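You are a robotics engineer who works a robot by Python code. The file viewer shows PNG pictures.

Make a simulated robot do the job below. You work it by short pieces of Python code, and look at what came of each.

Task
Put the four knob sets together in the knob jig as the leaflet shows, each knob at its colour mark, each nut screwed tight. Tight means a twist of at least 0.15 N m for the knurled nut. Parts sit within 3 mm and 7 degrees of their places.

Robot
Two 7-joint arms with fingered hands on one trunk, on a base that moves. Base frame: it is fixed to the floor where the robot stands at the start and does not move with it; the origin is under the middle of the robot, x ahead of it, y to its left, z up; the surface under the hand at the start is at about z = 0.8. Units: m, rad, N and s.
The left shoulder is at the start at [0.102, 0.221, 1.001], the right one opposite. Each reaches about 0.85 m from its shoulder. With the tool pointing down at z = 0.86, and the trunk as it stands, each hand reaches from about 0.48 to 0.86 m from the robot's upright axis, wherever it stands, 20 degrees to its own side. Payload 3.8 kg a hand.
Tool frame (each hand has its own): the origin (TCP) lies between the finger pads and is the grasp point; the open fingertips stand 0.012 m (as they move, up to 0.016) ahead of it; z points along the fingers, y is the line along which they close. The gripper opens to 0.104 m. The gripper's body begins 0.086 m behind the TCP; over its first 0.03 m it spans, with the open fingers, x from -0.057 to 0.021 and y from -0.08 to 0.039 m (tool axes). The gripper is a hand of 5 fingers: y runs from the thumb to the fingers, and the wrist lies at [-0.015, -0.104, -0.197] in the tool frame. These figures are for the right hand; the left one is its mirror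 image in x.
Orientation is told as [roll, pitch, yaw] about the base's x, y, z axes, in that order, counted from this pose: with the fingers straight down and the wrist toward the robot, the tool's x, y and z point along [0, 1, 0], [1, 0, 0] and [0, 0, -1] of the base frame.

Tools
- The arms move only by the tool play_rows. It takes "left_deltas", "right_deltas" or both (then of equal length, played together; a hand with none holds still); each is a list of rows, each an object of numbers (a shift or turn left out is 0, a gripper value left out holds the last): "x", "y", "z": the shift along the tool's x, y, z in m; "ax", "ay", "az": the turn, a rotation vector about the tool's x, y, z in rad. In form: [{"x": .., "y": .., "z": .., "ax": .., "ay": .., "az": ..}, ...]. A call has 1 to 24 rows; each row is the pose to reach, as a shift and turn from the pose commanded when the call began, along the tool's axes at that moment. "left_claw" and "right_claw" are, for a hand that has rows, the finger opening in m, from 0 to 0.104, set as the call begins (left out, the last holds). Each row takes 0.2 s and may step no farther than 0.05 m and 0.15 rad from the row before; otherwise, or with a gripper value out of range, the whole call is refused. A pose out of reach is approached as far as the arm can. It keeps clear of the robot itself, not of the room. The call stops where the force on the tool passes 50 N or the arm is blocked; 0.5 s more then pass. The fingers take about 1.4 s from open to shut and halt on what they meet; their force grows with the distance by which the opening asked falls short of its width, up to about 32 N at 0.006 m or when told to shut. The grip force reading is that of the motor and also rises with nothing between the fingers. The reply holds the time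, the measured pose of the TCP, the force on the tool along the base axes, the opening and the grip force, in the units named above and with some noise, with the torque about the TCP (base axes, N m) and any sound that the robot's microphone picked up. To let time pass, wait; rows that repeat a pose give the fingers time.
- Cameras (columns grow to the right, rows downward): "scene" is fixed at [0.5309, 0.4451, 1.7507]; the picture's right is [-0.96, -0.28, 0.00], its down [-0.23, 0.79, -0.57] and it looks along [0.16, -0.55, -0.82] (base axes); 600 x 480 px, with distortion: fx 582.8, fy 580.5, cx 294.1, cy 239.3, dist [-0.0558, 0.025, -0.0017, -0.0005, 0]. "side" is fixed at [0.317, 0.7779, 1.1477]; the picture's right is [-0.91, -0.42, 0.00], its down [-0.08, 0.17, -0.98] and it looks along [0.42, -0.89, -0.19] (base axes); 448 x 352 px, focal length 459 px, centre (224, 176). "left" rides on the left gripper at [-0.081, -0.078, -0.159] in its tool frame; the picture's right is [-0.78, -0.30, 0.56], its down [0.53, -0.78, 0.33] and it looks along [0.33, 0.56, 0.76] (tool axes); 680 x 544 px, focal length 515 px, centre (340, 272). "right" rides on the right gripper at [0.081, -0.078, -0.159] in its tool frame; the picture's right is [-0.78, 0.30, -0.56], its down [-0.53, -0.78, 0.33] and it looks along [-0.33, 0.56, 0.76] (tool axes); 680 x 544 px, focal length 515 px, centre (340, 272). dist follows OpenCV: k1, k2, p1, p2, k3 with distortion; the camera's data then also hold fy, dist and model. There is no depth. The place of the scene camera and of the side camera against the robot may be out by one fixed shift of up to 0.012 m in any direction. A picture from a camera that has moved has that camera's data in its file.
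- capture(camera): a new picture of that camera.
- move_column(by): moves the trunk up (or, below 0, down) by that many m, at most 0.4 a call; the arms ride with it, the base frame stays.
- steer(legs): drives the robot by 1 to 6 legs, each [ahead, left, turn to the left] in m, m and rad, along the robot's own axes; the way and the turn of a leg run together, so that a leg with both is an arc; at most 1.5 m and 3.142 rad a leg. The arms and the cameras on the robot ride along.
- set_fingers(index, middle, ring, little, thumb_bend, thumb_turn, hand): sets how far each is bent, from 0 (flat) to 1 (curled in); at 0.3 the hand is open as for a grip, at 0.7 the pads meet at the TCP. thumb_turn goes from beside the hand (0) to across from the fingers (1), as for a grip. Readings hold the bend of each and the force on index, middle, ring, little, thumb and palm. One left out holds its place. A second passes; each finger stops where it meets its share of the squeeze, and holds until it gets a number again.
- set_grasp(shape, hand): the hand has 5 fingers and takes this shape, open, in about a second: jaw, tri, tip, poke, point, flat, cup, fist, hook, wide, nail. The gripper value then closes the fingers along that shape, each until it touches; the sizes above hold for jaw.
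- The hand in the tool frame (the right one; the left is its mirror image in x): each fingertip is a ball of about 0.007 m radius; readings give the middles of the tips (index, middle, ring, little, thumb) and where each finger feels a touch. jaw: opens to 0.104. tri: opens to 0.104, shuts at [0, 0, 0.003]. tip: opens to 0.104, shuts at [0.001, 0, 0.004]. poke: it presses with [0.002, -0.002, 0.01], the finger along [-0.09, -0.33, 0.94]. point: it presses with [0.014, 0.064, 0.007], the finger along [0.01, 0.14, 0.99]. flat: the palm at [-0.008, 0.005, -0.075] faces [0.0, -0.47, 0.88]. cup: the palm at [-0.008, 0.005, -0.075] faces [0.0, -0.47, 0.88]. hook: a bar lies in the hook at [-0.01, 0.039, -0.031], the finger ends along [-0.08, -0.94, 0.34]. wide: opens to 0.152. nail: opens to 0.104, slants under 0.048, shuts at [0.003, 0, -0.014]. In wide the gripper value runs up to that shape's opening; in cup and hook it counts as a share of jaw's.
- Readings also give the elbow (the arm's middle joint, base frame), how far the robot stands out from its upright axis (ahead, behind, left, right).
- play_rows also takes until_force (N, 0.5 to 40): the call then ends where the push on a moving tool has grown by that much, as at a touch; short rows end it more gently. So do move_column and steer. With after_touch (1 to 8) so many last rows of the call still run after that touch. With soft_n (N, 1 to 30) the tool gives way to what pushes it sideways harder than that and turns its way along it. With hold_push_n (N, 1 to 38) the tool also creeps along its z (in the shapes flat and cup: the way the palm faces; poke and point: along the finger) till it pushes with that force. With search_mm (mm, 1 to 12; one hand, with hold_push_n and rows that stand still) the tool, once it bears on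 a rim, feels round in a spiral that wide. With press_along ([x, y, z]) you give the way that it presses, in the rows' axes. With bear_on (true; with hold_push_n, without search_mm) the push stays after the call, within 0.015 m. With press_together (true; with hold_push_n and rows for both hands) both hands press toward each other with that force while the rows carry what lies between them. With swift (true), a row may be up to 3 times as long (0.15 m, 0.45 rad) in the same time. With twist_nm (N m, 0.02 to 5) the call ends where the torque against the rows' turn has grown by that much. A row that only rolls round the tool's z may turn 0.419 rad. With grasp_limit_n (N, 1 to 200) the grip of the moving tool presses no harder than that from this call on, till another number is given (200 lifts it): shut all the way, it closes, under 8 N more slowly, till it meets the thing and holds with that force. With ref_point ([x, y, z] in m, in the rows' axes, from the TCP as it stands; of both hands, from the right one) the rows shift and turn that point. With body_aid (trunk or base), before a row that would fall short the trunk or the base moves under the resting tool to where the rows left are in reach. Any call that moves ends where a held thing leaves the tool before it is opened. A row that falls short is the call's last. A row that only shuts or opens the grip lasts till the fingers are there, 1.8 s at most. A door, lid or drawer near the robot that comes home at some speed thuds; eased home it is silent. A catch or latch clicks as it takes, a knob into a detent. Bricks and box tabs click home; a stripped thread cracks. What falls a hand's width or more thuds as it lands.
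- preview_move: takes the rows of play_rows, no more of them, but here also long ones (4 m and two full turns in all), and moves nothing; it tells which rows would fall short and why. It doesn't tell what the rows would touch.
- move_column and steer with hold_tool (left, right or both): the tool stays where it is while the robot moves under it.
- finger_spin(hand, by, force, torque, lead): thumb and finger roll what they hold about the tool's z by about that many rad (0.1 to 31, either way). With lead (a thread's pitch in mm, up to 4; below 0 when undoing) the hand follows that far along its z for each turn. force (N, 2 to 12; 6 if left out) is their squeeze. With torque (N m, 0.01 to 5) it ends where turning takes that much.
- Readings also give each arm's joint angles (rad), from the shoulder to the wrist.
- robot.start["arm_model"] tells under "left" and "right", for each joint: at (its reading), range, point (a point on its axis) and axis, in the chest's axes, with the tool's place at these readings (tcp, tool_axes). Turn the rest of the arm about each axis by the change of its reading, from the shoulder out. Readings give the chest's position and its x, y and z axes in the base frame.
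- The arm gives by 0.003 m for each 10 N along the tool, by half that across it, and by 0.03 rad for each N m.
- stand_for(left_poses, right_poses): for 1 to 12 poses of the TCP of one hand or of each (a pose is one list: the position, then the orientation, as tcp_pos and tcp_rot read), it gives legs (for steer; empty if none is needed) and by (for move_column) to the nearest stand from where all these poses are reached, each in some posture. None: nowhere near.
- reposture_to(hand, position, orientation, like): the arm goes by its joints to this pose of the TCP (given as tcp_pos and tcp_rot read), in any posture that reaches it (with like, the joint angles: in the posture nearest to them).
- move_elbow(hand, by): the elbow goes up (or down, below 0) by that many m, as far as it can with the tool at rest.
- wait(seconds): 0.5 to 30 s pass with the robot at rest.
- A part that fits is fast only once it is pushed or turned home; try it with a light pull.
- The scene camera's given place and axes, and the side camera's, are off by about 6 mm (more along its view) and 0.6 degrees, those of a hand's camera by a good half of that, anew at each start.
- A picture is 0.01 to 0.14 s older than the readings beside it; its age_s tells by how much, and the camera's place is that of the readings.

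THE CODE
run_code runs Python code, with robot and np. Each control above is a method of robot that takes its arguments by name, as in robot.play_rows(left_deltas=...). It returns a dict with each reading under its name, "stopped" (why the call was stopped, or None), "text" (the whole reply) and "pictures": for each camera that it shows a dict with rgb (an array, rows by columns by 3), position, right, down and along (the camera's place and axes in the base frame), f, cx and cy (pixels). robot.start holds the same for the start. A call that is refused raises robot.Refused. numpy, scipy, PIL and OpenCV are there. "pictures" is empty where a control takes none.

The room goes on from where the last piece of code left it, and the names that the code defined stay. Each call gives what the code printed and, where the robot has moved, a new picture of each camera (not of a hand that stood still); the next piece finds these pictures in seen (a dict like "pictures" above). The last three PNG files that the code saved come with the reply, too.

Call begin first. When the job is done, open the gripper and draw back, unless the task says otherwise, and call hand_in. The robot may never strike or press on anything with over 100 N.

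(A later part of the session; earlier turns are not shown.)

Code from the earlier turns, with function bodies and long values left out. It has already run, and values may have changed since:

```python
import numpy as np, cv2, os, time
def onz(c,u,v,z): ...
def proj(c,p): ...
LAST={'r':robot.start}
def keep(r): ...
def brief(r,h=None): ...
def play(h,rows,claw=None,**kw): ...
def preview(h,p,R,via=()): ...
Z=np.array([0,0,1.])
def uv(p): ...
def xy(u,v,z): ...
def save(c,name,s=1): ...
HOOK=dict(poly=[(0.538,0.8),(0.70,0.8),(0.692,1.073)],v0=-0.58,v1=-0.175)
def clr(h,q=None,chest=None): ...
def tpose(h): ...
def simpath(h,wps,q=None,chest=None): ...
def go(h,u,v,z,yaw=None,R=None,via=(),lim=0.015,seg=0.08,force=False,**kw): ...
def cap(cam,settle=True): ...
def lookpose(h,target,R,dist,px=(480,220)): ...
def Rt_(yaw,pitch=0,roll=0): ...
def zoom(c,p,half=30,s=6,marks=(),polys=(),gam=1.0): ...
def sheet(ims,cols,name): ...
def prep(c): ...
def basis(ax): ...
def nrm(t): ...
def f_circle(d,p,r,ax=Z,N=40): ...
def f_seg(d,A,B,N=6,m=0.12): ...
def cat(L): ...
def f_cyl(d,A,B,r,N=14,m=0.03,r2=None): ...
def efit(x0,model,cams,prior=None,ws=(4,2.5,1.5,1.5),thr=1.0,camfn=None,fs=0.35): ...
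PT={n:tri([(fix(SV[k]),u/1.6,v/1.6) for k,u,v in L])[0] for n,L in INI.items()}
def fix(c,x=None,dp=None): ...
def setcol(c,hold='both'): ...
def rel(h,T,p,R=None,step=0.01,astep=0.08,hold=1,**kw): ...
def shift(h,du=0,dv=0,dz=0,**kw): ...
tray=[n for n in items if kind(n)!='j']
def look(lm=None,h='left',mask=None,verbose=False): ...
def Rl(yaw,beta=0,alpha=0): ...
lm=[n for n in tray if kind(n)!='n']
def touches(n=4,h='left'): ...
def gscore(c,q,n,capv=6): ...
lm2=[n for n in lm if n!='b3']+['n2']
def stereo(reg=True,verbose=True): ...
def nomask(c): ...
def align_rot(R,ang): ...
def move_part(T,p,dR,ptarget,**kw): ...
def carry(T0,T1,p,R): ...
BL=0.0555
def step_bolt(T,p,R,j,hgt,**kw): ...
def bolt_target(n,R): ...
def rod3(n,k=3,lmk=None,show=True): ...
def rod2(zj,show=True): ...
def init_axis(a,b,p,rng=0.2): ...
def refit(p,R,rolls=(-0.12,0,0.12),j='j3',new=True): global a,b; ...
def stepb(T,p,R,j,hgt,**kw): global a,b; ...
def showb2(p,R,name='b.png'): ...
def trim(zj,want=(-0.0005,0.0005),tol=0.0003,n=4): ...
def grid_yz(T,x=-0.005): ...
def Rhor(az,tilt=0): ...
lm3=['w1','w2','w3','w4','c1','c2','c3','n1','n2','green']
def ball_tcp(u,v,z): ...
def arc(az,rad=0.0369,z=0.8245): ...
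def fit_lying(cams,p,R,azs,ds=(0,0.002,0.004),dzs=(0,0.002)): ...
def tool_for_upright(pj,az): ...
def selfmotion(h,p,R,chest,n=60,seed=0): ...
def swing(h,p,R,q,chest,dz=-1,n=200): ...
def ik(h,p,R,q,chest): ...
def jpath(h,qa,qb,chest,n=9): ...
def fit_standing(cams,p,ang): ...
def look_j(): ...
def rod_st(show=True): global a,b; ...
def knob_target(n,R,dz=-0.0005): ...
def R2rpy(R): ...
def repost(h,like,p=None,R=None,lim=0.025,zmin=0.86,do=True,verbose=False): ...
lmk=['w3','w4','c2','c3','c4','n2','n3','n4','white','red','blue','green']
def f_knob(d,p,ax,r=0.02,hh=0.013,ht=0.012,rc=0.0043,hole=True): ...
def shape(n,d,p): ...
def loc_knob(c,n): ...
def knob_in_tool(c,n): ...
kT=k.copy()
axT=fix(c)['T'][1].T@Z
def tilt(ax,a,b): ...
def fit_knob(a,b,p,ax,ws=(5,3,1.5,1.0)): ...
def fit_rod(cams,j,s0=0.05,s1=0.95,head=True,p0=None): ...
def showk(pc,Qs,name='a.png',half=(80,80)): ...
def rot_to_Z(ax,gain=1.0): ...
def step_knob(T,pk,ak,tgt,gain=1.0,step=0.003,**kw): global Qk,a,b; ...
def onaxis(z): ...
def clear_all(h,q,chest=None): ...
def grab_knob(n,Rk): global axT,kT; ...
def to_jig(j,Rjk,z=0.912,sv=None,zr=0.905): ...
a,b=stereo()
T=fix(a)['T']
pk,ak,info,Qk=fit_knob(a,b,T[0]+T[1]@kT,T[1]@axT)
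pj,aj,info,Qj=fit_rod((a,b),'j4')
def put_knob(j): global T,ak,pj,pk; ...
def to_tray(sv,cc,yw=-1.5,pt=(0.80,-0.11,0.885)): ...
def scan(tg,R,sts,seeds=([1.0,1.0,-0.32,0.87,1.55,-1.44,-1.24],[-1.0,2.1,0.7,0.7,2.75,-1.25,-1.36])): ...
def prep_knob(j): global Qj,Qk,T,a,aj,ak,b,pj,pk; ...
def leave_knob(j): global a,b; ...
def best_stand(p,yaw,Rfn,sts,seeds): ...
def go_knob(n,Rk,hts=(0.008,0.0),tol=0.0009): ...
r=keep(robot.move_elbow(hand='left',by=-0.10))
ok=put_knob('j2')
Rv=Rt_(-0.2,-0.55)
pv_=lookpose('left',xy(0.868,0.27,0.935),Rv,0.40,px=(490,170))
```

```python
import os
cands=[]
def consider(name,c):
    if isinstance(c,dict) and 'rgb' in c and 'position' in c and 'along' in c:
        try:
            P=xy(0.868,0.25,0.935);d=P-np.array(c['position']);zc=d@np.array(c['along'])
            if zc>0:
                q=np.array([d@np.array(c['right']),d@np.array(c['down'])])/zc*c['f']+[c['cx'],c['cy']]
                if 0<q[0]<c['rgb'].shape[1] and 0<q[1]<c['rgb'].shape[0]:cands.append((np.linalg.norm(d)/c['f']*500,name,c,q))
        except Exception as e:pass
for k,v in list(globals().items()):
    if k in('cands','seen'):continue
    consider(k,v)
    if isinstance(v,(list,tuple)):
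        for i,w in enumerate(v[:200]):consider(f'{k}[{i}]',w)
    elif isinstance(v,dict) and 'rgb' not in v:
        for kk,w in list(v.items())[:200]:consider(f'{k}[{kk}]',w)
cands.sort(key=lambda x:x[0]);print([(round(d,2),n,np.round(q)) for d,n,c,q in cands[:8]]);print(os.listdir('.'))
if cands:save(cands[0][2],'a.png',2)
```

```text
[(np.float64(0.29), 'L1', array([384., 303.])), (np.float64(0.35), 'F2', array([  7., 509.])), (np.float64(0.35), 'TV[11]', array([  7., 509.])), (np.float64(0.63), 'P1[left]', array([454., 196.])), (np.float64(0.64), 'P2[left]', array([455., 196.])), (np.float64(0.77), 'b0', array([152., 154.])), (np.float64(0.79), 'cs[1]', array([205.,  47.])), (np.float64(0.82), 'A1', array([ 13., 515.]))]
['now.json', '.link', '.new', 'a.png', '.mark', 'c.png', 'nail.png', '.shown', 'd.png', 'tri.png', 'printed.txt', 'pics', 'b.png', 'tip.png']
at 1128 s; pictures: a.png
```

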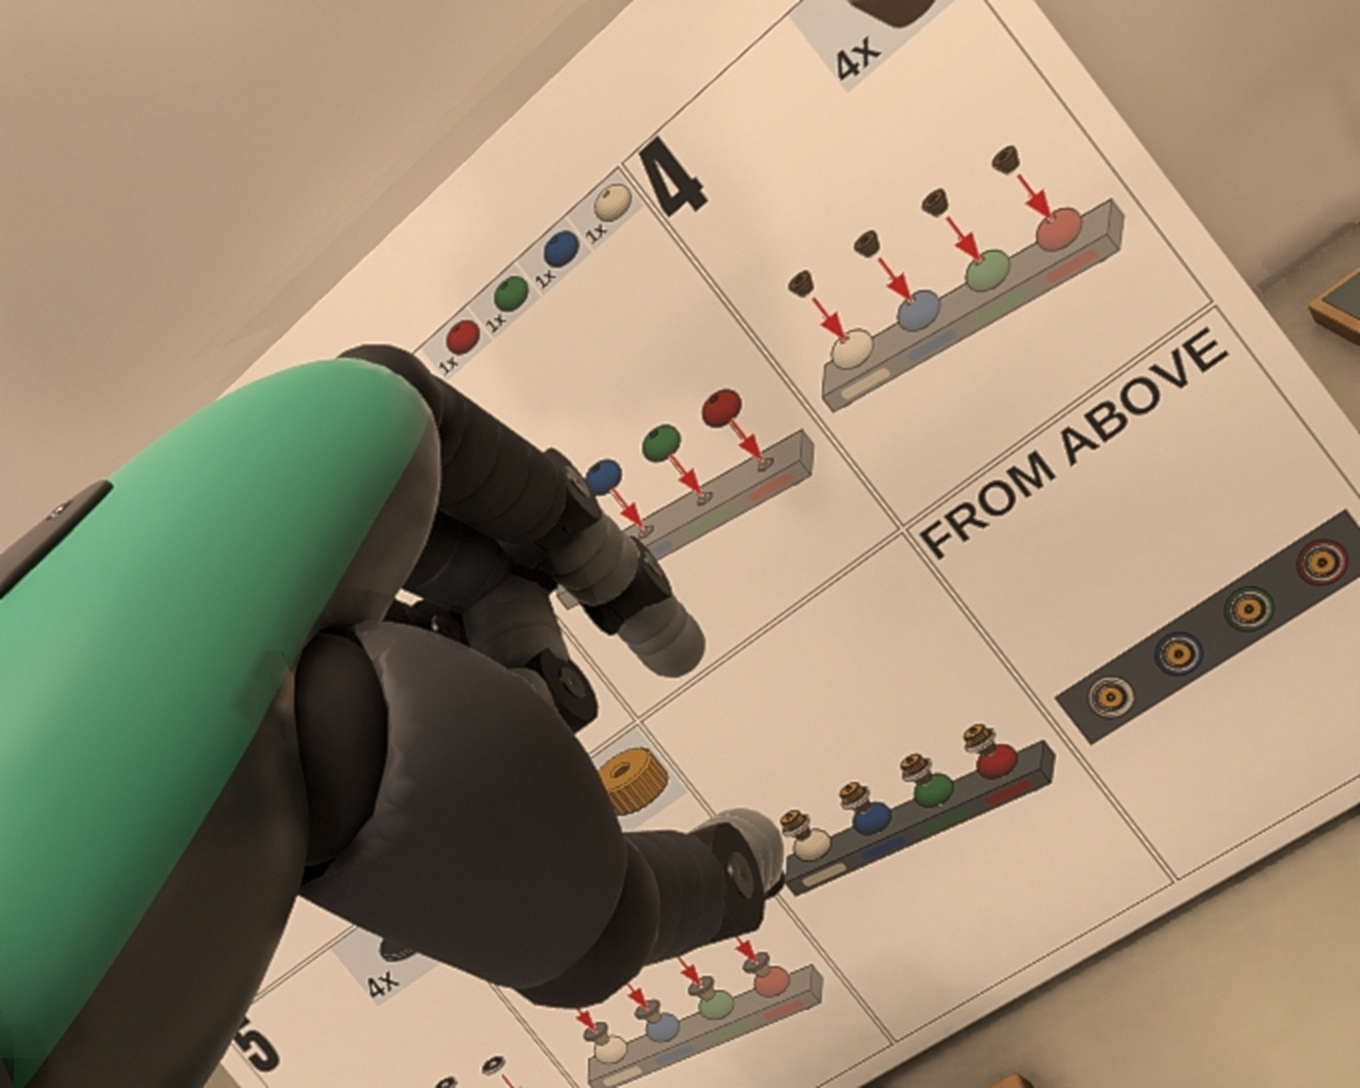

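```python
setcol(0.15)
Rc=Rl(-0.6,0);lmc=['w1','w2','w3','w4','c1','c2','c3','c4','n1','n2','n3','n4']
go('left',0.80,-0.05,0.87,yaw=-0.6,via=[(0.72,-0.03,0.90,-0.8)],claw=0.031)
cA=look(lmc,verbose=True)
t=uv(PT['c1']);go('left',t[0],t[1],0.855,R=Rc)
cB=look(lmc,verbose=True)
sheet([zoom(c,PT['c1']-Z*0.005,45,7,gam=0.6,polys=[f_circle(fix(c),PT['c1'],0.0109)[0],f_circle(fix(c),PT['c1']-Z*0.0143,0.007)[0]]) for c in (cA,cB)],2,'a.png')
```

```text
col 0.15 None
left at [ 0.7998 -0.0507  0.8696] -0.597 {'hook': (0.074, 'cam'), 'knob': (0.105, 'lit'), 'wall': (0.154, 'lit'), 'table': (0.164, 'wrist')} q [-0.478, 1.967, -0.031, 1.604, 1.286, -0.428, 0.995]
reg ['w2', 'w3', 'w4', 'c2', 'c3', 'n1', 'n2'] [ 0.1  0.1 -0.3  0.3  0.2  0.7] [0.1 0.1 0.1 0.2 0.1 0.5 0.1]
left at [ 0.883  -0.0734  0.8561] -0.598 {'hook': (0.079, 'cam'), 'knob': (0.089, 'wrist'), 'wall': (0.071, 'lit'), 'table': (0.156, 'wrist')} q [-1.066, 2.072, 0.456, 1.087, 1.906, -0.405, 0.372]
reg ['w3', 'w4', 'c1', 'c2', 'c3', 'n1', 'n2'] [-0.3  0.2  0.1 -0.1 -0.1  0.6] [0.1 0.1 0.2 0.2 0.1 0.6 0. ]
at 1135 s; pictures: scene, left, side, a.png
```

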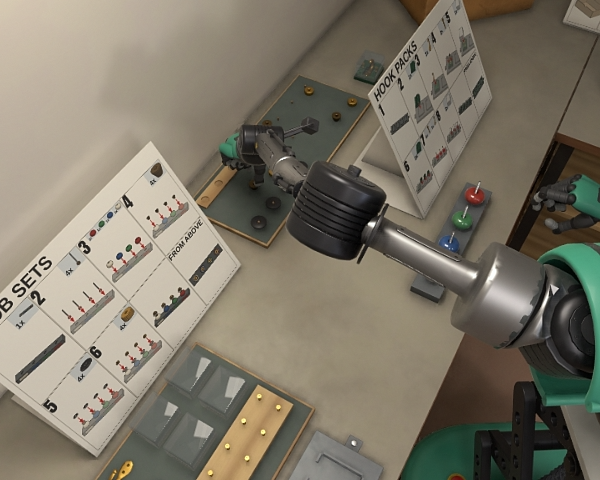

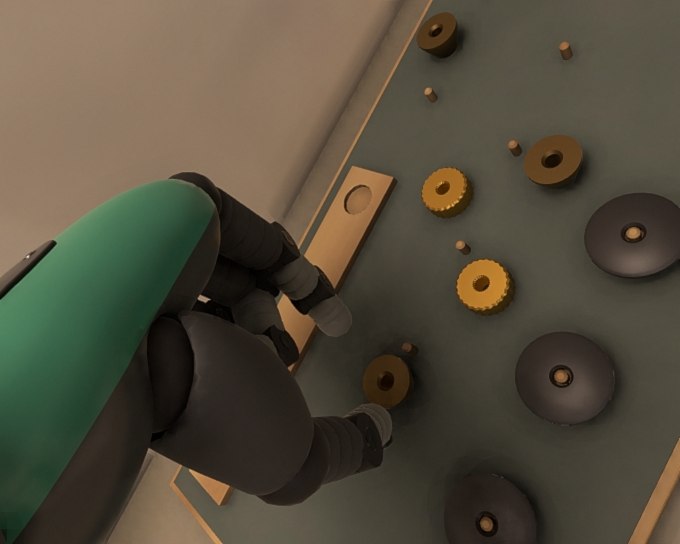

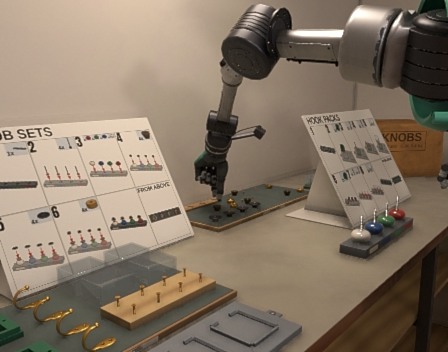

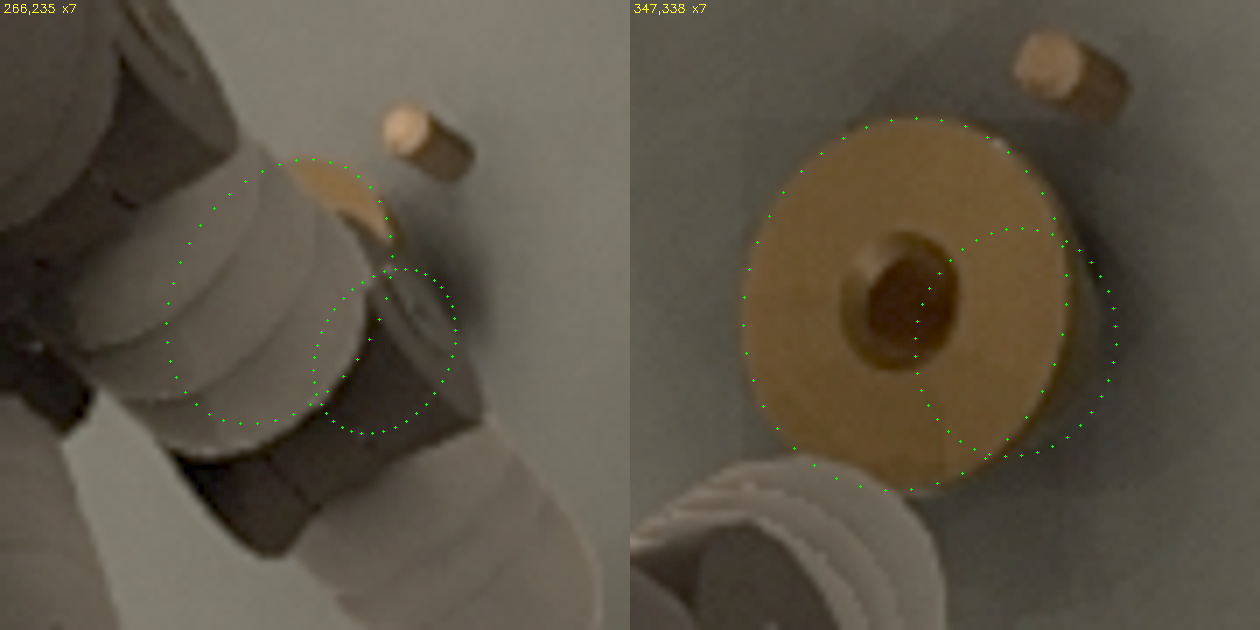

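```python
def f_cone(d,p,ax=Z,r1=0.0109,r0=0.006,h=0.0143,band=0.0):
    a_,b_,_=basis(ax);o=np.array(d['position'])-p;t=np.linspace(0,2*np.pi,40,endpoint=False);dirs=np.cos(t)[:,None]*a_+np.sin(t)[:,None]*b_
    return [p+r1*dirs,p-ax*h+r0*dirs]
ims=[]
for c,n in ((cA,'c3'),(cB,'c3'),(cA,'c2'),(cB,'c2')):
    ims.append(zoom(c,PT[n]-Z*0.005,32,10,gam=0.5,polys=f_cone(fix(c),PT[n])))
b=cap('right');print(proj(fix(b),PT['c1']),proj(fix(b),PT['w2']))
sheet(ims,2,'a.png')
```

```text
[194.3426 200.9144] [168.0392 195.2302]
at 1136 s; pictures: scene, side, a.png
```

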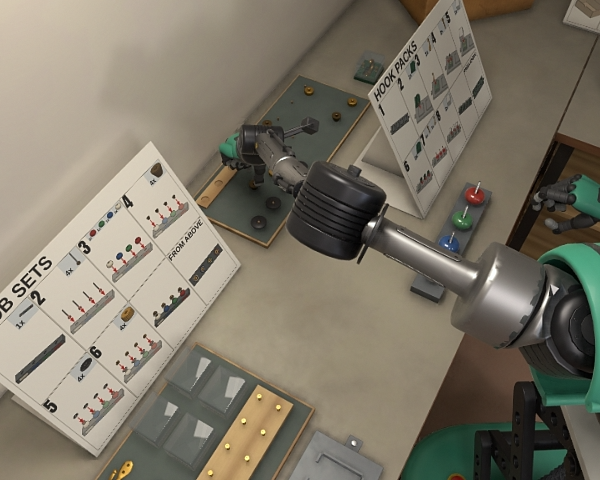

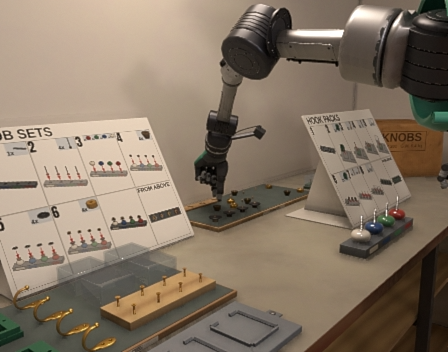

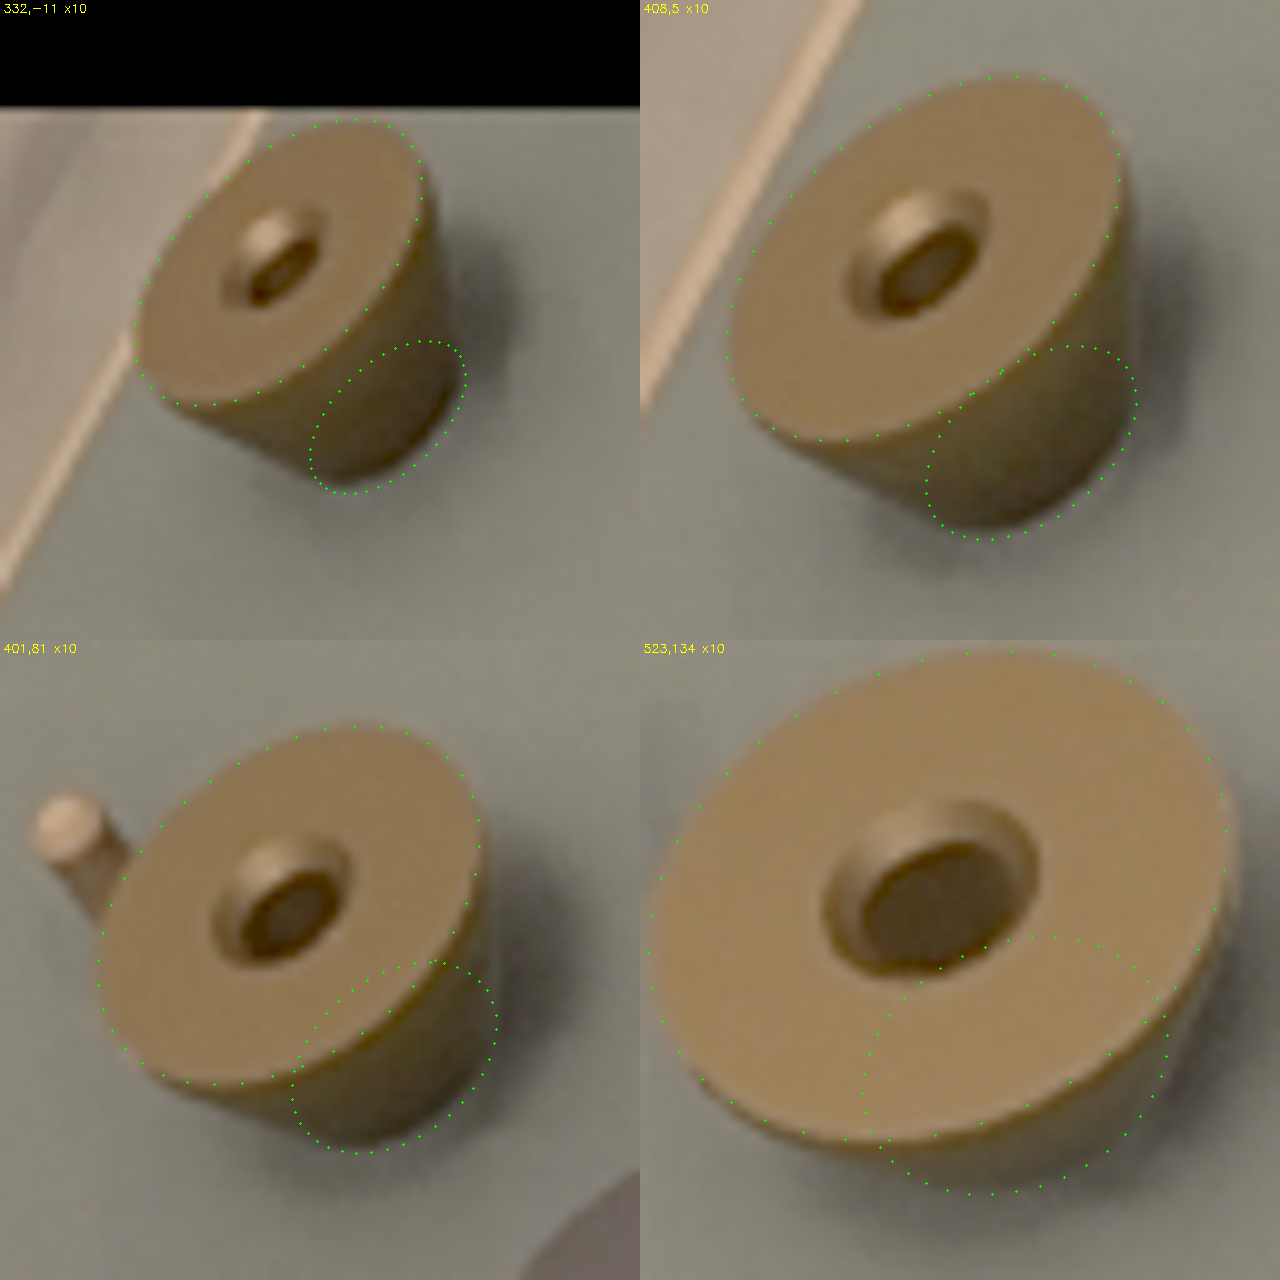

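```python
PR={'c':dict(r=0.011,rc=0.0040,h=0.0138,r0=0.006,dz=-0.0010),'w':dict(r=0.0158,rc=0.004,h=0.003,r0=0.0158,dz=-0.001),'n':dict(r=0.0108,rc=0.0036,h=0.010,r0=0.0108,dz=-0.002)}
def f_top(d,p,kd,ax=Z,hole=True):
    L=[f_circle(d,p,PR[kd]['r'],ax,N=40)]
    if hole:L.append(f_circle(d,p,PR[kd]['rc'],ax,N=20))
    return cat(L)
def loc_part(c,n,ws=(5,3,1.5,1.0)):
    x,info,sd=efit(np.zeros(2),lambda x,d,k:f_top(d,PT[n]+np.r_[x,0],n[0]),[nomask(c)],ws=ws)
    return PT[n]+np.r_[x,0],info
def part_in_tool(c,n):
    T=fix(c)['T'];p,info=loc_part(c,n);k=T[1].T@(p-T[0]);print('  part in tool',np.round(k*1000,1),info,'tcp z',round(c['tp'][2],4),'moved',np.round(uv(p-PT[n])[:2]*1000,1));return k,p
PIN=np.array([-0.0003,0.0,0.0035])
def go_part(n,Rk,hts=(0.012,0.003,0.0),tol=0.0006,pin=None,dz=None,n_it=3):
    pin=PIN if pin is None else pin;dz=PR[n[0]]['dz'] if dz is None else dz
    c=look(lmc);k,p=part_in_tool(c,n)
    for hgt in list(hts)+[0]*n_it:
        T=fix(c)['T'];tg=p+Z*dz-Rk@pin;e=Rk.T@(T[0]-tg)
        if hgt==0 and abs(e[0])<tol and abs(e[2])<tol and abs(e[1])<0.0012:break
        if simpath('left',[(tg+Z*hgt,Rk)])[1]['hook'][0]<0.012:print('tight');return False,c,p
        r=rel('left',T,tg+Z*hgt,Rk,step=0.003,until_force=1.5);c=look(lmc);k,p=part_in_tool(c,n)
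        if r['stopped']:return False,c,p
    return True,c,p
print(preview('left',PT['c1']-Rc@PIN,Rc)[:60])
ok,c,p=go_part('c1',Rc)
z=[zoom(c,p,60,5,gam=0.6,polys=[f_top(fix(c),p,'c')[0]])];print(c['tips'][[0,4]])
if ok:
    r=play('left',[{}]*5,claw=0.0,grasp_limit_n=3.2);brief(r,'left');touches(3)
    c=look(lmc);k,p=part_in_tool(c,'c1');z.append(zoom(c,p,60,5,gam=0.6,polys=[f_top(fix(c),p,'c')[0]]))
sheet(z,2,'a.png')
```

```text
every row is in reach
left fingertips at the last pose, as n
  part in tool [-0.9  0.3 28.7] [(58, 60, 0.21)] tcp z 0.8556 moved [0.1 0. ]
  part in tool [-0.3  0.4 15.7] [(57, 60, 0.15)] tcp z 0.8427 moved [0. 0.]
  part in tool [-0.3  0.2  5.6] [(56, 60, 0.2)] tcp z 0.8329 moved [0. 0.]
  part in tool [-0.5  0.   2.4] [(58, 60, 0.23)] tcp z 0.8289 moved [0.1 0. ]
[[-0.0017  0.0225  0.0039]
 [-0.0004 -0.0229  0.0032]]
left t 1142.6 p [0.8387, -0.287, 0.8291] rot [-0.001, -0.002, -0.843] F [0.7, -0.1, 0.7] M [-0.02, 0.0, -0.01] w 0.0175 gf 3.3 stop None
  touch [[-0.9, 11.1, 3.9], [0.0, -11.2, 3.4]] ff 2.8 3.0 w 0.0175 tips [[0.0, 16.2, 3.8], [-0.1, -17.0, 2.1]] F [-0.25  0.16  0.51] z 0.8292
  part in tool [-0.3  0.1  2.6] [(51, 60, 0.21)] tcp z 0.8292 moved [0.3 0.1]
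at 1145 s; pictures: scene, left, side, a.png
```

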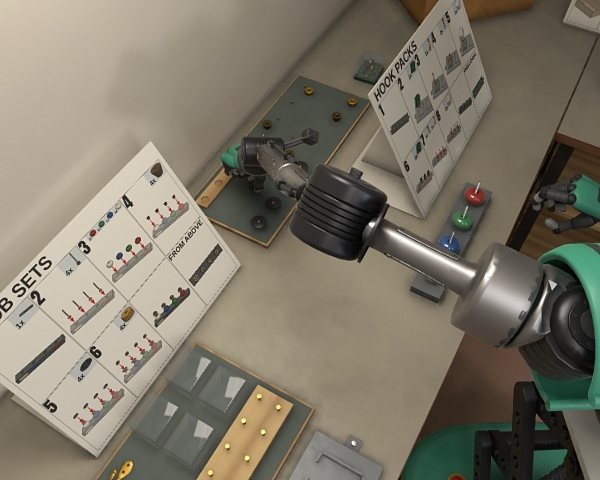

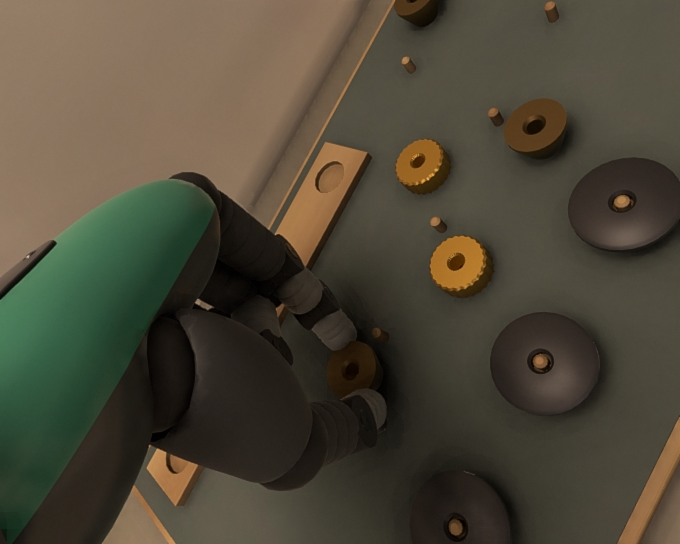

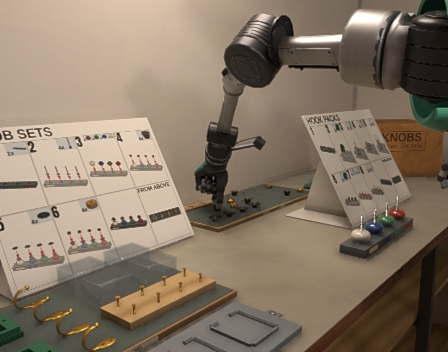

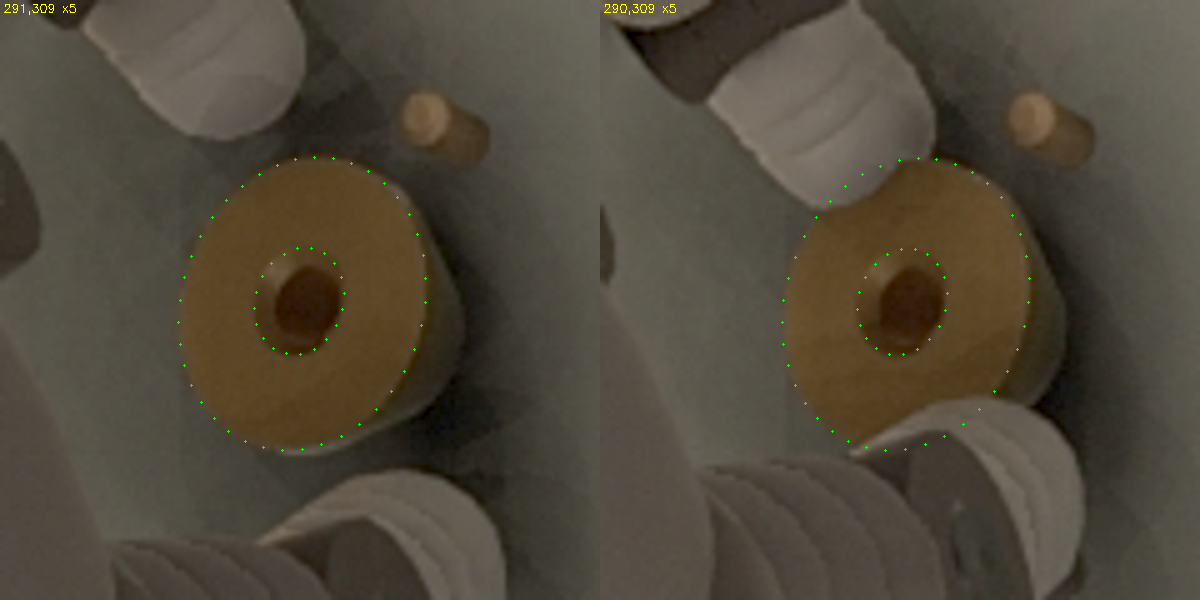

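```python
def lift_part(n,c,k,dz=0.04):
    global kT,axT
    kT=k.copy();axT=fix(c)['T'][1].T@Z
    r=shift('left',dz=0.006,step=0.002);r=shift('left',dz=dz-0.006,step=0.006);m,F=touches(1)
    for L in (tray,lm,lm2,lmk,lm3,lmc):
        if n in L:L.remove(n)
    return not np.isnan(m).any()
def f_side(d,p,ax,kd,vf):
    """outline seen from the side; vf=(camera,p,ax) fixes which arcs count"""
    P=PR[kd];o=vf[0]-vf[1];e1=o-vf[2]*(o@vf[2]);e1/=np.linalg.norm(e1);e1=e1-ax*(e1@ax);e2=np.cross(ax,e1);L=[]
    def arc(pc,r,t0,t1,N):
        t=np.linspace(t0,t1,N);f=lambda t:proj(d,pc+r*(np.cos(t)[:,None]*e1+np.sin(t)[:,None]*e2));return f(t),nrm(f(t-0.02)-f(t+0.02))
    L.append(arc(p,P['r'],np.pi-1.2,np.pi+1.2,12));L.append(arc(p,P['r'],-1.1,1.1,10))
    L.append(arc(p-ax*P['h'],P['r0'],-1.1,1.1,10))
    if kd!='w':L.append(f_cyl(d,p-ax*(0.0015 if kd=='c' else 0),p-ax*P['h'],P['r'],N=7,m=0.15,r2=P['r0']))
    return cat(L)
def fit_part(a,b,p,ax,kd,ws=(4,2.5,1.5,1.0)):
    cs=[nomask(a),nomask(b)];vf=(np.array(fix(b)['position']),p,ax)
    def m(x,d,k):
        pp,aa=p+x[:3],tilt(ax,x[3],x[4])
        return f_top(d,pp,kd,aa) if k==0 else f_side(d,pp,aa,kd,vf)
    x,info,sd=efit(np.zeros(5),m,cs,ws=ws,prior=lambda x:x*np.array([30,30,30,200,200]))
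    return p+x[:3],tilt(ax,x[3],x[4]),info,[m(x,fix(c),k)[0] for k,c in enumerate(cs)]
def prep_part(j,kd):
    global a,b,T,pk,ak,Qk,pj,aj,Qj
    a,b=stereo();T=fix(a)['T']
    pk,ak,info,Qk=fit_part(a,b,T[0]+T[1]@kT,T[1]@axT,kd);print('part',uv(pk),uv(ak),info,T[1].T@(pk-T[0]))
    pj,aj,info,Qj=fit_tip((a,b),j,{'c':0.47,'w':0.72,'n':0.76}[kd]);print('rod tip',uv(pj),info)
    showk(pk-Z*0.012,(Qk,Qj),half=(64,64));print(preview('left',T[0]+(onaxis(0.85)-pk),T[1])[:30],LAST['r']['left_joint angles'])
def fit_tip(cams,j,s0):
    """the rod's tip, the rod taken as pivoting at its head"""
    p0=PT[j]+Z*0.0008;cs=[nomask(c) for c in cams]
    def m(x,d,k):
        p=p0+np.r_[x[:2],0];ax=tilt(Z,x[2],x[3]);L=[f_cyl(d,p+ax*BL*s0,p+ax*BL*0.97,0.0025,N=14)]
        return cat(L)
    x,info,sd=efit(np.zeros(4),m,cs,ws=(3,1.5,1.0),prior=lambda x:x*np.array([500,500,1000,1000]))
    p=p0+np.r_[x[:2],0];ax=tilt(Z,x[2],x[3]);return p+ax*BL,ax,info,[m(x,fix(c),k)[0] for k,c in enumerate(cs)]
ok=lift_part('c1',c,k);print(ok)
if ok:
    go('left',0.78,-0.06,0.885,yaw=-1.1)
    to_jig('j1',Rl(-1.55,0),z=0.915,zr=0.91)
    prep_part('j1','c')
```

```text
touch [[-1.0, 10.5, 4.0], [1.1, -10.8, 4.0]] ff 2.9 2.9 w 0.0162 tips [[-0.9, 15.8, 4.3], [-0.1, -17.0, 2.1]] F [ 0.12 -0.08 -0.32] z 0.871
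True
left at [ 0.7794 -0.0609  0.8843] -1.104 {'hook': (0.115, 'palm'), 'knob': (0.116, 'palm'), 'wall': (0.166, 'lit'), 'table': (0.186, 'wrist')} q [-0.642, 1.648, 0.433, 1.538, 1.731, -0.607, -0.134]
col 0.14 None
stand [ 0.0812  0.1242 -1.0289] None [0.562, 0.333, 0.567, 0.442] None
col 0.18 None
left t 1156.8 p [0.5186, -0.1735, 0.9139] rot [-0.004, 0.003, -1.793] F [0.9, -0.2, 0.6] M [0.02, 0.02, -0.01] w 0.0028 gf 0.0 stop stopped in row 15 (left hand): the held thing left the tool; the commanded pose is now the measured one
Traceback (most recent call last):
  File "code172", line 41, in <module>
    to_jig('j1',Rl(-1.55,0),z=0.915,zr=0.91)
    ~~~~~~^^^^^^^^^^^^^^^^^^^^^^^^^^^^^^^^^^
  File "code151", line 5, in to_jig
    go('left',uv(PT[j])[0]+0.001,v,z,R=Rjk,via=via);touches(1)
    ~~^^^^^^^^^^^^^^^^^^^^^^^^^^^^^^^^^^^^^^^^^^^^^
  File "code14", line 37, in go
    if r['stopped']: brief(r,h);raise RuntimeError('stopped '+str(r['stopped']))
                                ^^^^^^^^^^^^^^^^^^^^^^^^^^^^^^^^^^^^^^^^^^^^^^^^
RuntimeError: stopped stopped in row 15 (left hand): the held thing left the tool; the commanded pose is now the measured one
at 1157 s; pictures: scene, right, left, side
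```

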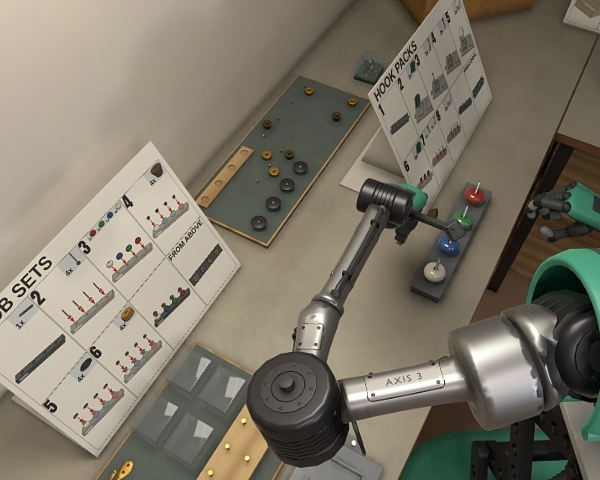

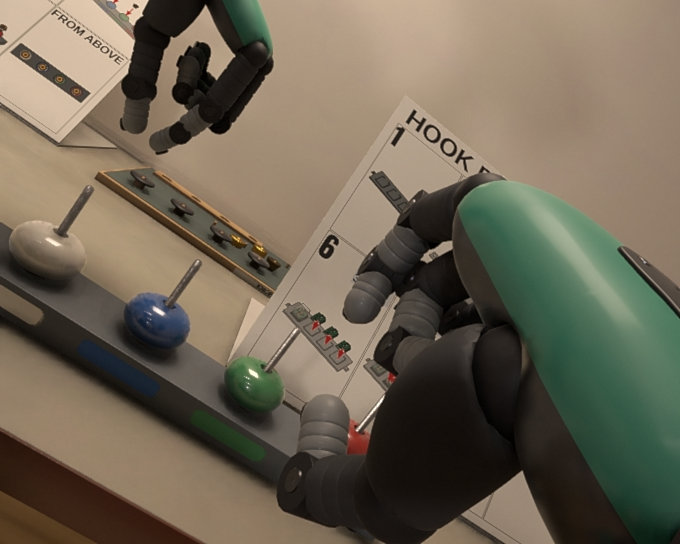

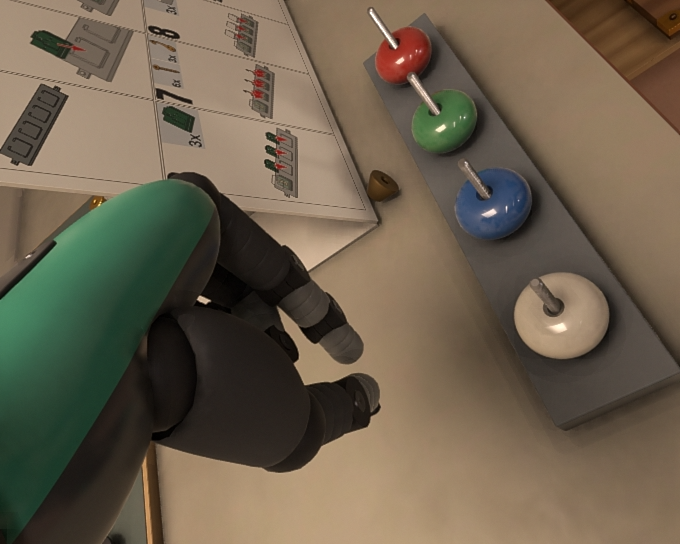

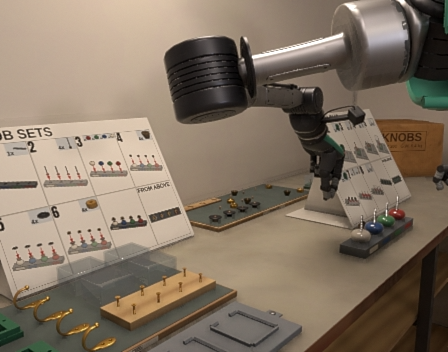

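```python
print([l for l in LAST['r']['text'].split('\n') if 'sound' in l or 'stop' in l])
r=keep(robot.wait(seconds=3));print(r.get('sound'))
a,b=stereo()
sc=cap('scene',False)
print(uv(onz(fix(a),383,186,0.809)))
sheet([zoom(a,(383,186),45,7,gam=0.6),zoom(sc,(434,214),45,7,gam=0.6)],2,'a.png');save(a,'b.png')
```

```text
['stopped in row 15 (left hand): the held thing left the tool; the commanded pose is now the measured one']
None
  reg left [ 0.1  0.7  0.1 -0.5  0.5 -1.8] [(120, 172, 0.25)]
  reg right [ 0.1  0.3 -0.  -0.1  0.7  0.3] [(76, 172, 0.21)]
[ 0.5297 -0.1959  0.809 ]
at 1160 s; pictures: scene, left, side, a.png, b.png
```

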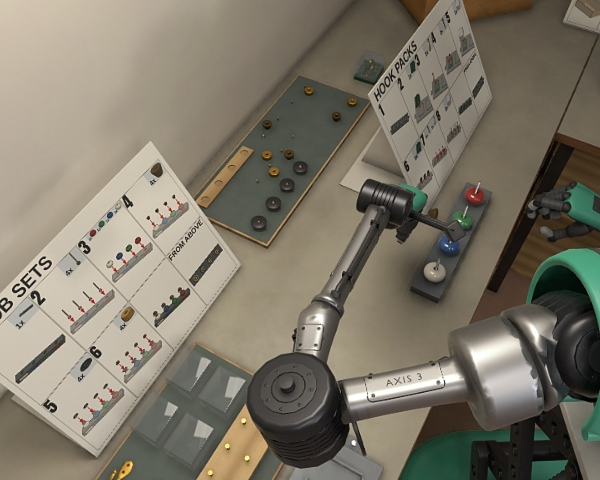

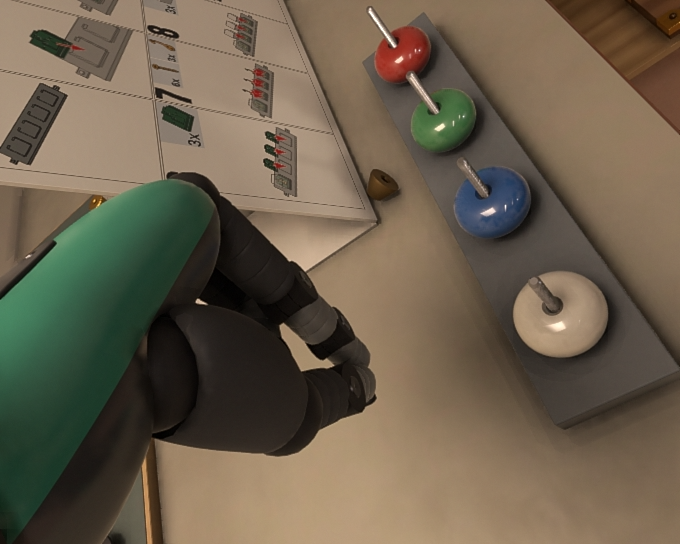

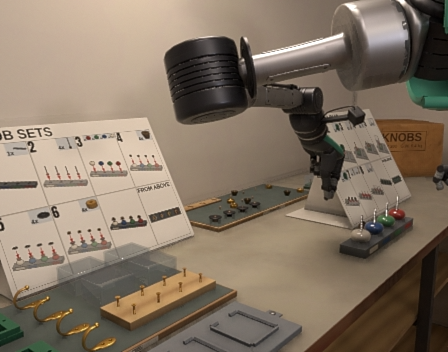

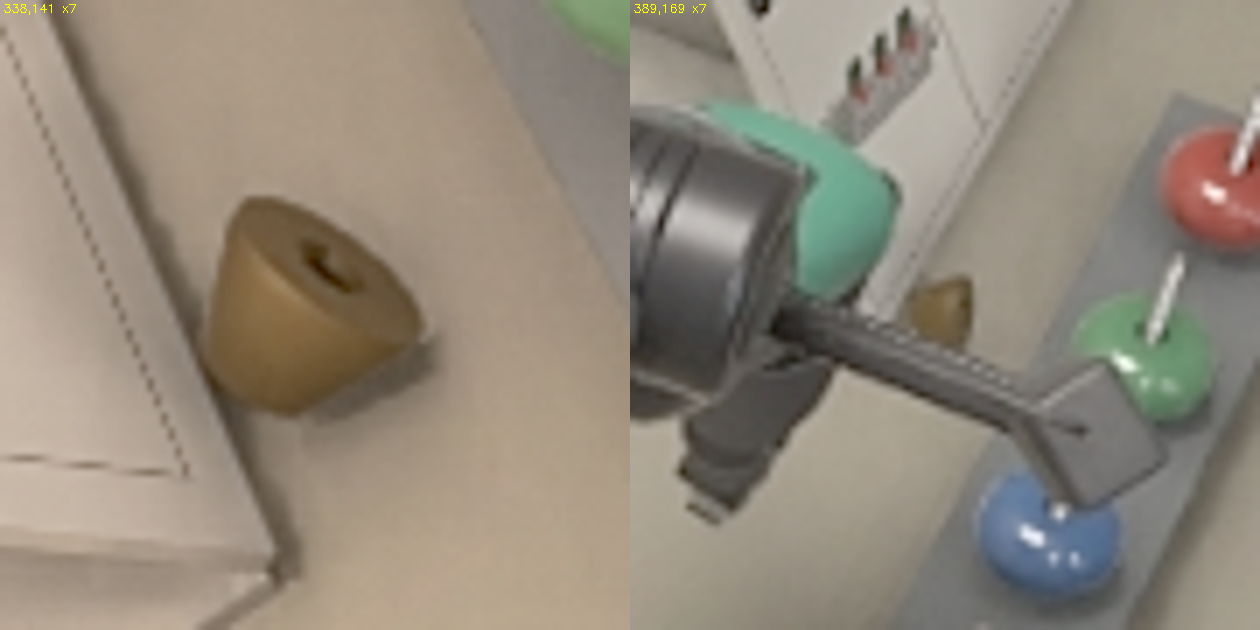

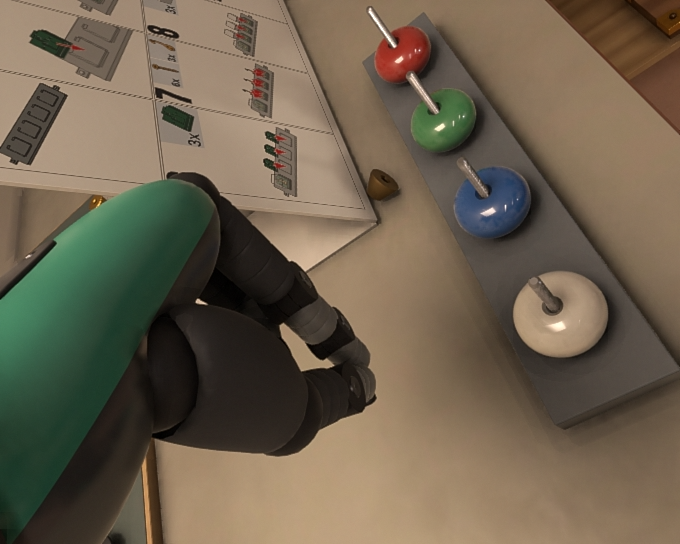

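```python
cA=a
r=play('left',[{}]*3,claw=0.04)
go('left',0.53,-0.115,0.895,R=Rl(-1.55,0.15))
cB=look_j()
CS=np.arctan2(0.011-0.006,0.0138-0.0012)
def lying(u,v,az):
    """top centre and axis of a cone lying on the bench; az = heading from narrow to wide end"""
    ax=xy(np.cos(az)*np.cos(CS),np.sin(az)*np.cos(CS),np.sin(CS));return xy(u,v,ZB+0.011*np.cos(CS)+0.0012*np.sin(CS)),ax
ZB=0.801
def f_conesil(d,p,ax,vf=None,top=True):
    P=PR['c'];o=np.array(d['position'])-(p if vf is None else vf[0]);axv=ax if vf is None else vf[1]
    e1=o-axv*(o@axv);dist=np.linalg.norm(e1);e1/=dist;el=np.arctan2(o@axv,dist);e1=e1-ax*(e1@ax);e1/=np.linalg.norm(e1);e2=np.cross(ax,e1)
    t0=np.arccos(np.clip(np.tan(CS)*np.tan(el),-0.95,0.95));rad=lambda t:np.cos(t)[:,None]*e1+np.sin(t)[:,None]*e2
    def arc(pc,r,ta,tb,N):
        t=np.linspace(ta,tb,N);f=lambda t:proj(d,pc+r*rad(t));return f(t),nrm(f(t-0.02)-f(t+0.02))
    L=[arc(p,P['r'],0,2*np.pi*(1-1/28),28) if el>0.08 else arc(p,P['r'],-t0,t0,14),arc(p-ax*P['h'],P['r0'],-t0*0.85,t0*0.85,10)]
    for s in(-1,1):
        w=rad(np.array([s*t0]))[0];L.append(f_seg(d,p-ax*0.0012+w*P['r'],p-ax*P['h']+w*P['r0'],7,0.12))
    return cat(L)
def fit_cone_lying(cams,u,v,azs,rng=0.006):
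    cs=[nomask(c) for c in cams];best=None
    for c in cs:prep(c)
    ds=[fix(c) for c in cs]
    for az in azs:
        for du in np.arange(-rng,rng+1e-6,0.0015):
            for dv in np.arange(-rng,rng+1e-6,0.0015):
                s=sum(gscore(c,*f_conesil(d,*lying(u+du,v+dv,az))) for c,d in zip(cs,ds))
                if best is None or s>best[0]:best=(s,u+du,v+dv,az)
    _,u,v,az=best;vf=lying(u,v,az)
    def m(x,d,k):
        p,ax=lying(u+x[0],v+x[1],az+x[2]*30);return f_conesil(d,p+Z*x[3],ax,vf)
    x,info,sd=efit(np.zeros(4),m,cs,ws=(3,2,1.2),prior=lambda x:x*np.array([10,10,10,500]))
    out=(u+x[0],v+x[1],az+x[2]*30);print('cone',np.round(out,4),'dz',round(x[3],4),info);return out,[m(x,d,k)[0] for k,d in enumerate(ds)]
LC,Q=fit_cone_lying([cA,cB],0.524,-0.2,np.radians(np.arange(-170,-105,10)))
sheet([zoom(c,lying(*LC)[0],45,7,gam=0.6,polys=[q,np.array([xy(0.538,vv,0.801) for vv in np.arange(-0.24,-0.174,0.005)]),np.array([xy(0.538+0.154*s,-0.175,0.8+0.273*s) for s in np.arange(0,0.3,0.02)])]) for c,q in zip((cA,cB),Q)],2,'a.png')
```

```text
left at [ 0.5285 -0.1164  0.8951] -1.545 {'hook': (0.055, 'lit'), 'knob': (0.327, 'thb'), 'wall': (0.375, 'elbow'), 'table': (0.159, 'wrist')} q [-0.855, 1.817, 0.522, 2.21, 0.878, -0.618, 0.637]
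cone [ 0.5259 -0.198  -3.0128] dz -0.0006 [(51, 52, 0.27), (48, 52, 0.26)]
at 1164 s; pictures: scene, left, side, a.png
```

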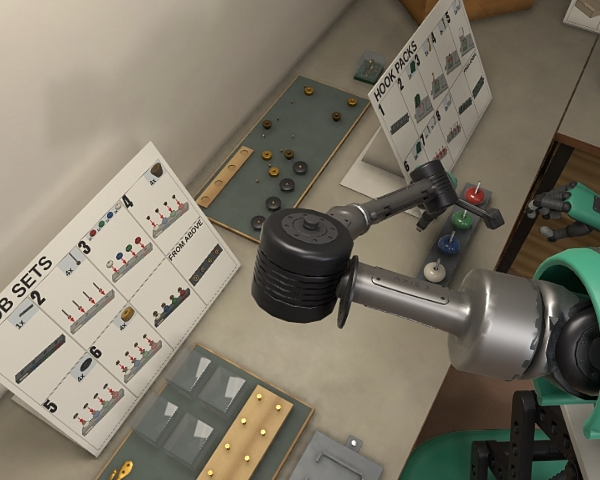

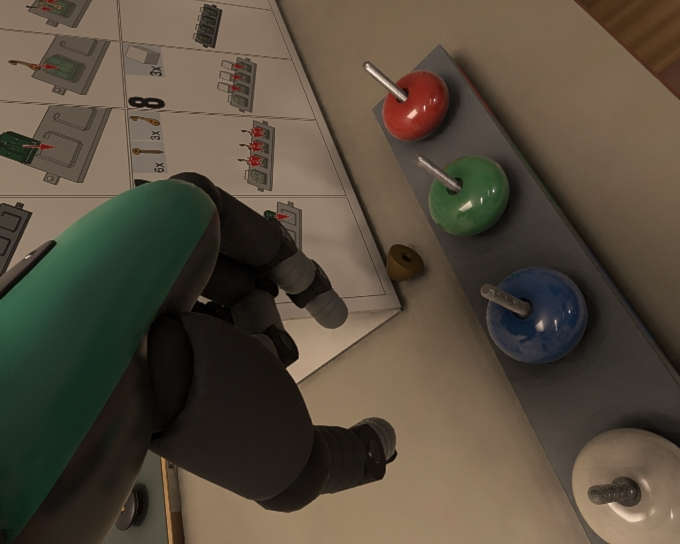

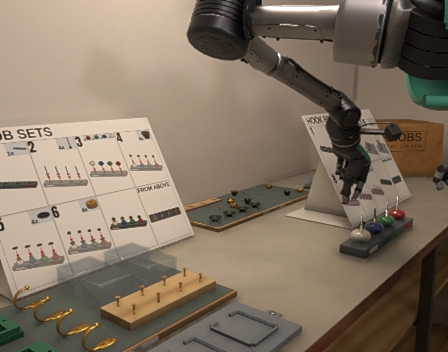

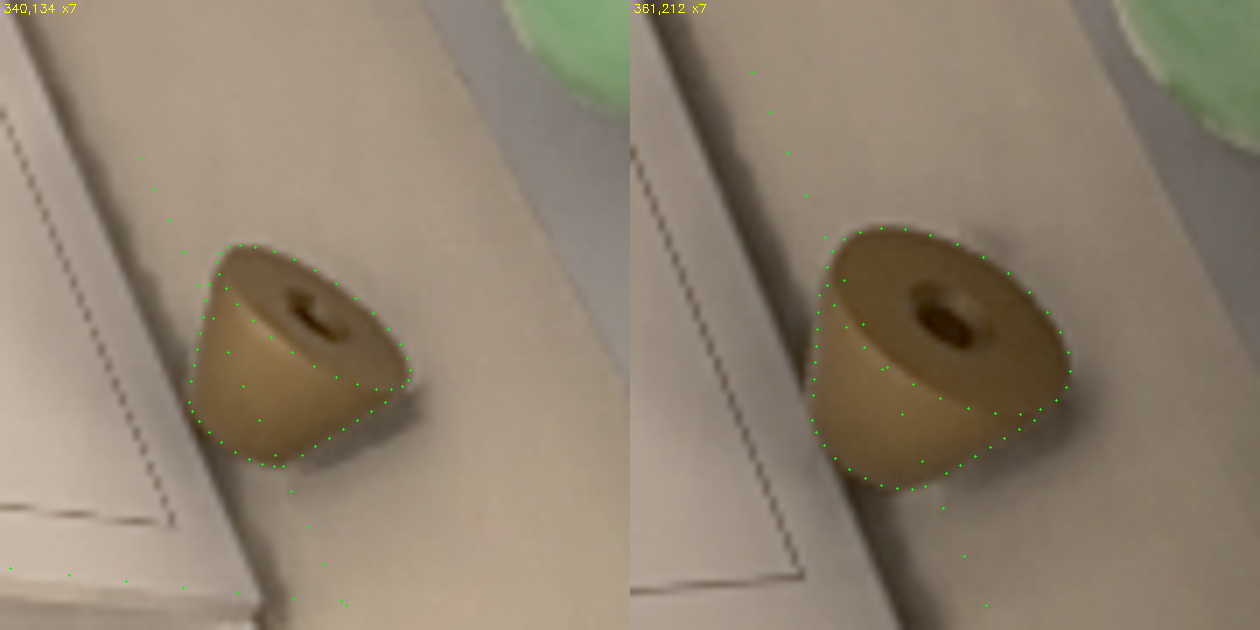

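```python
HOOK['poly']=[(0.541,0.8),(0.7,0.8),(0.692,1.073)]
ZB=0.8005
Rq=Rl(LC[2]+np.pi/2,0.2)
def tg_lying(LC,Rq):
    p,ax=lying(*LC);return p-ax*0.0009-Rq@PIN
tg=tg_lying(LC,Rq);t=uv(tg);print(t,preview('left',tg,Rq)[:40],simpath('left',[(tg+Z*0.08,Rq),(tg,Rq)]))
go('left',t[0],t[1],0.895,R=Rq,claw=0.031)
c=look_j();ims=[]
for hgt in (0.05,0.028):
    r=rel('left',fix(c)['T'],tg+Z*hgt,Rq,step=0.004,until_force=1.5);c=look_j()
    LC,Q=fit_cone_lying([c],LC[0],LC[1],[LC[2]],rng=0.0015);tg=tg_lying(LC,Rq);print(np.round(uv(fix(c)['T'][0]-tg)*1000,1),clr('left')['hook'])
    ims.append(zoom(c,lying(*LC)[0],64,5,gam=0.6,polys=Q))
    if r['stopped']:break
sheet(ims,2,'a.png');b=cap('right');save(b,'b.png')
```

```text
[ 0.5264 -0.1979  0.8143] every row is in reach
left fingertips at (array([-1.1519,  2.3248,  0.6323,  1.8948,  0.5038, -0.5812,  1.3365]), {'hook': (0.012, 'tip'), 'knob': (0.337, 'thb'), 'wall': (0.369, 'elbow'), 'table': (0.096, 'wrist')}, np.float64(0.04863378442860794))
left at [ 0.5268 -0.1966  0.893 ] -1.444 {'hook': (0.045, 'tip'), 'knob': (0.359, 'elbow'), 'wall': (0.376, 'elbow'), 'table': (0.153, 'wrist')} q [-0.993, 2.244, 0.625, 2.016, 0.789, -0.628, 1.086]
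cone [ 0.5269 -0.1979 -3.012 ] dz 0.0003 [(46, 52, 0.2)]
[ 0.4  0.2 48.4] (0.032, 'tip')
cone [ 0.5255 -0.1981 -3.0156] dz 0.0004 [(48, 52, 0.29)]
[ 1.5  0.9 28.7] (0.021, 'tip')
at 1172 s; pictures: scene, left, side, a.png, b.png
```

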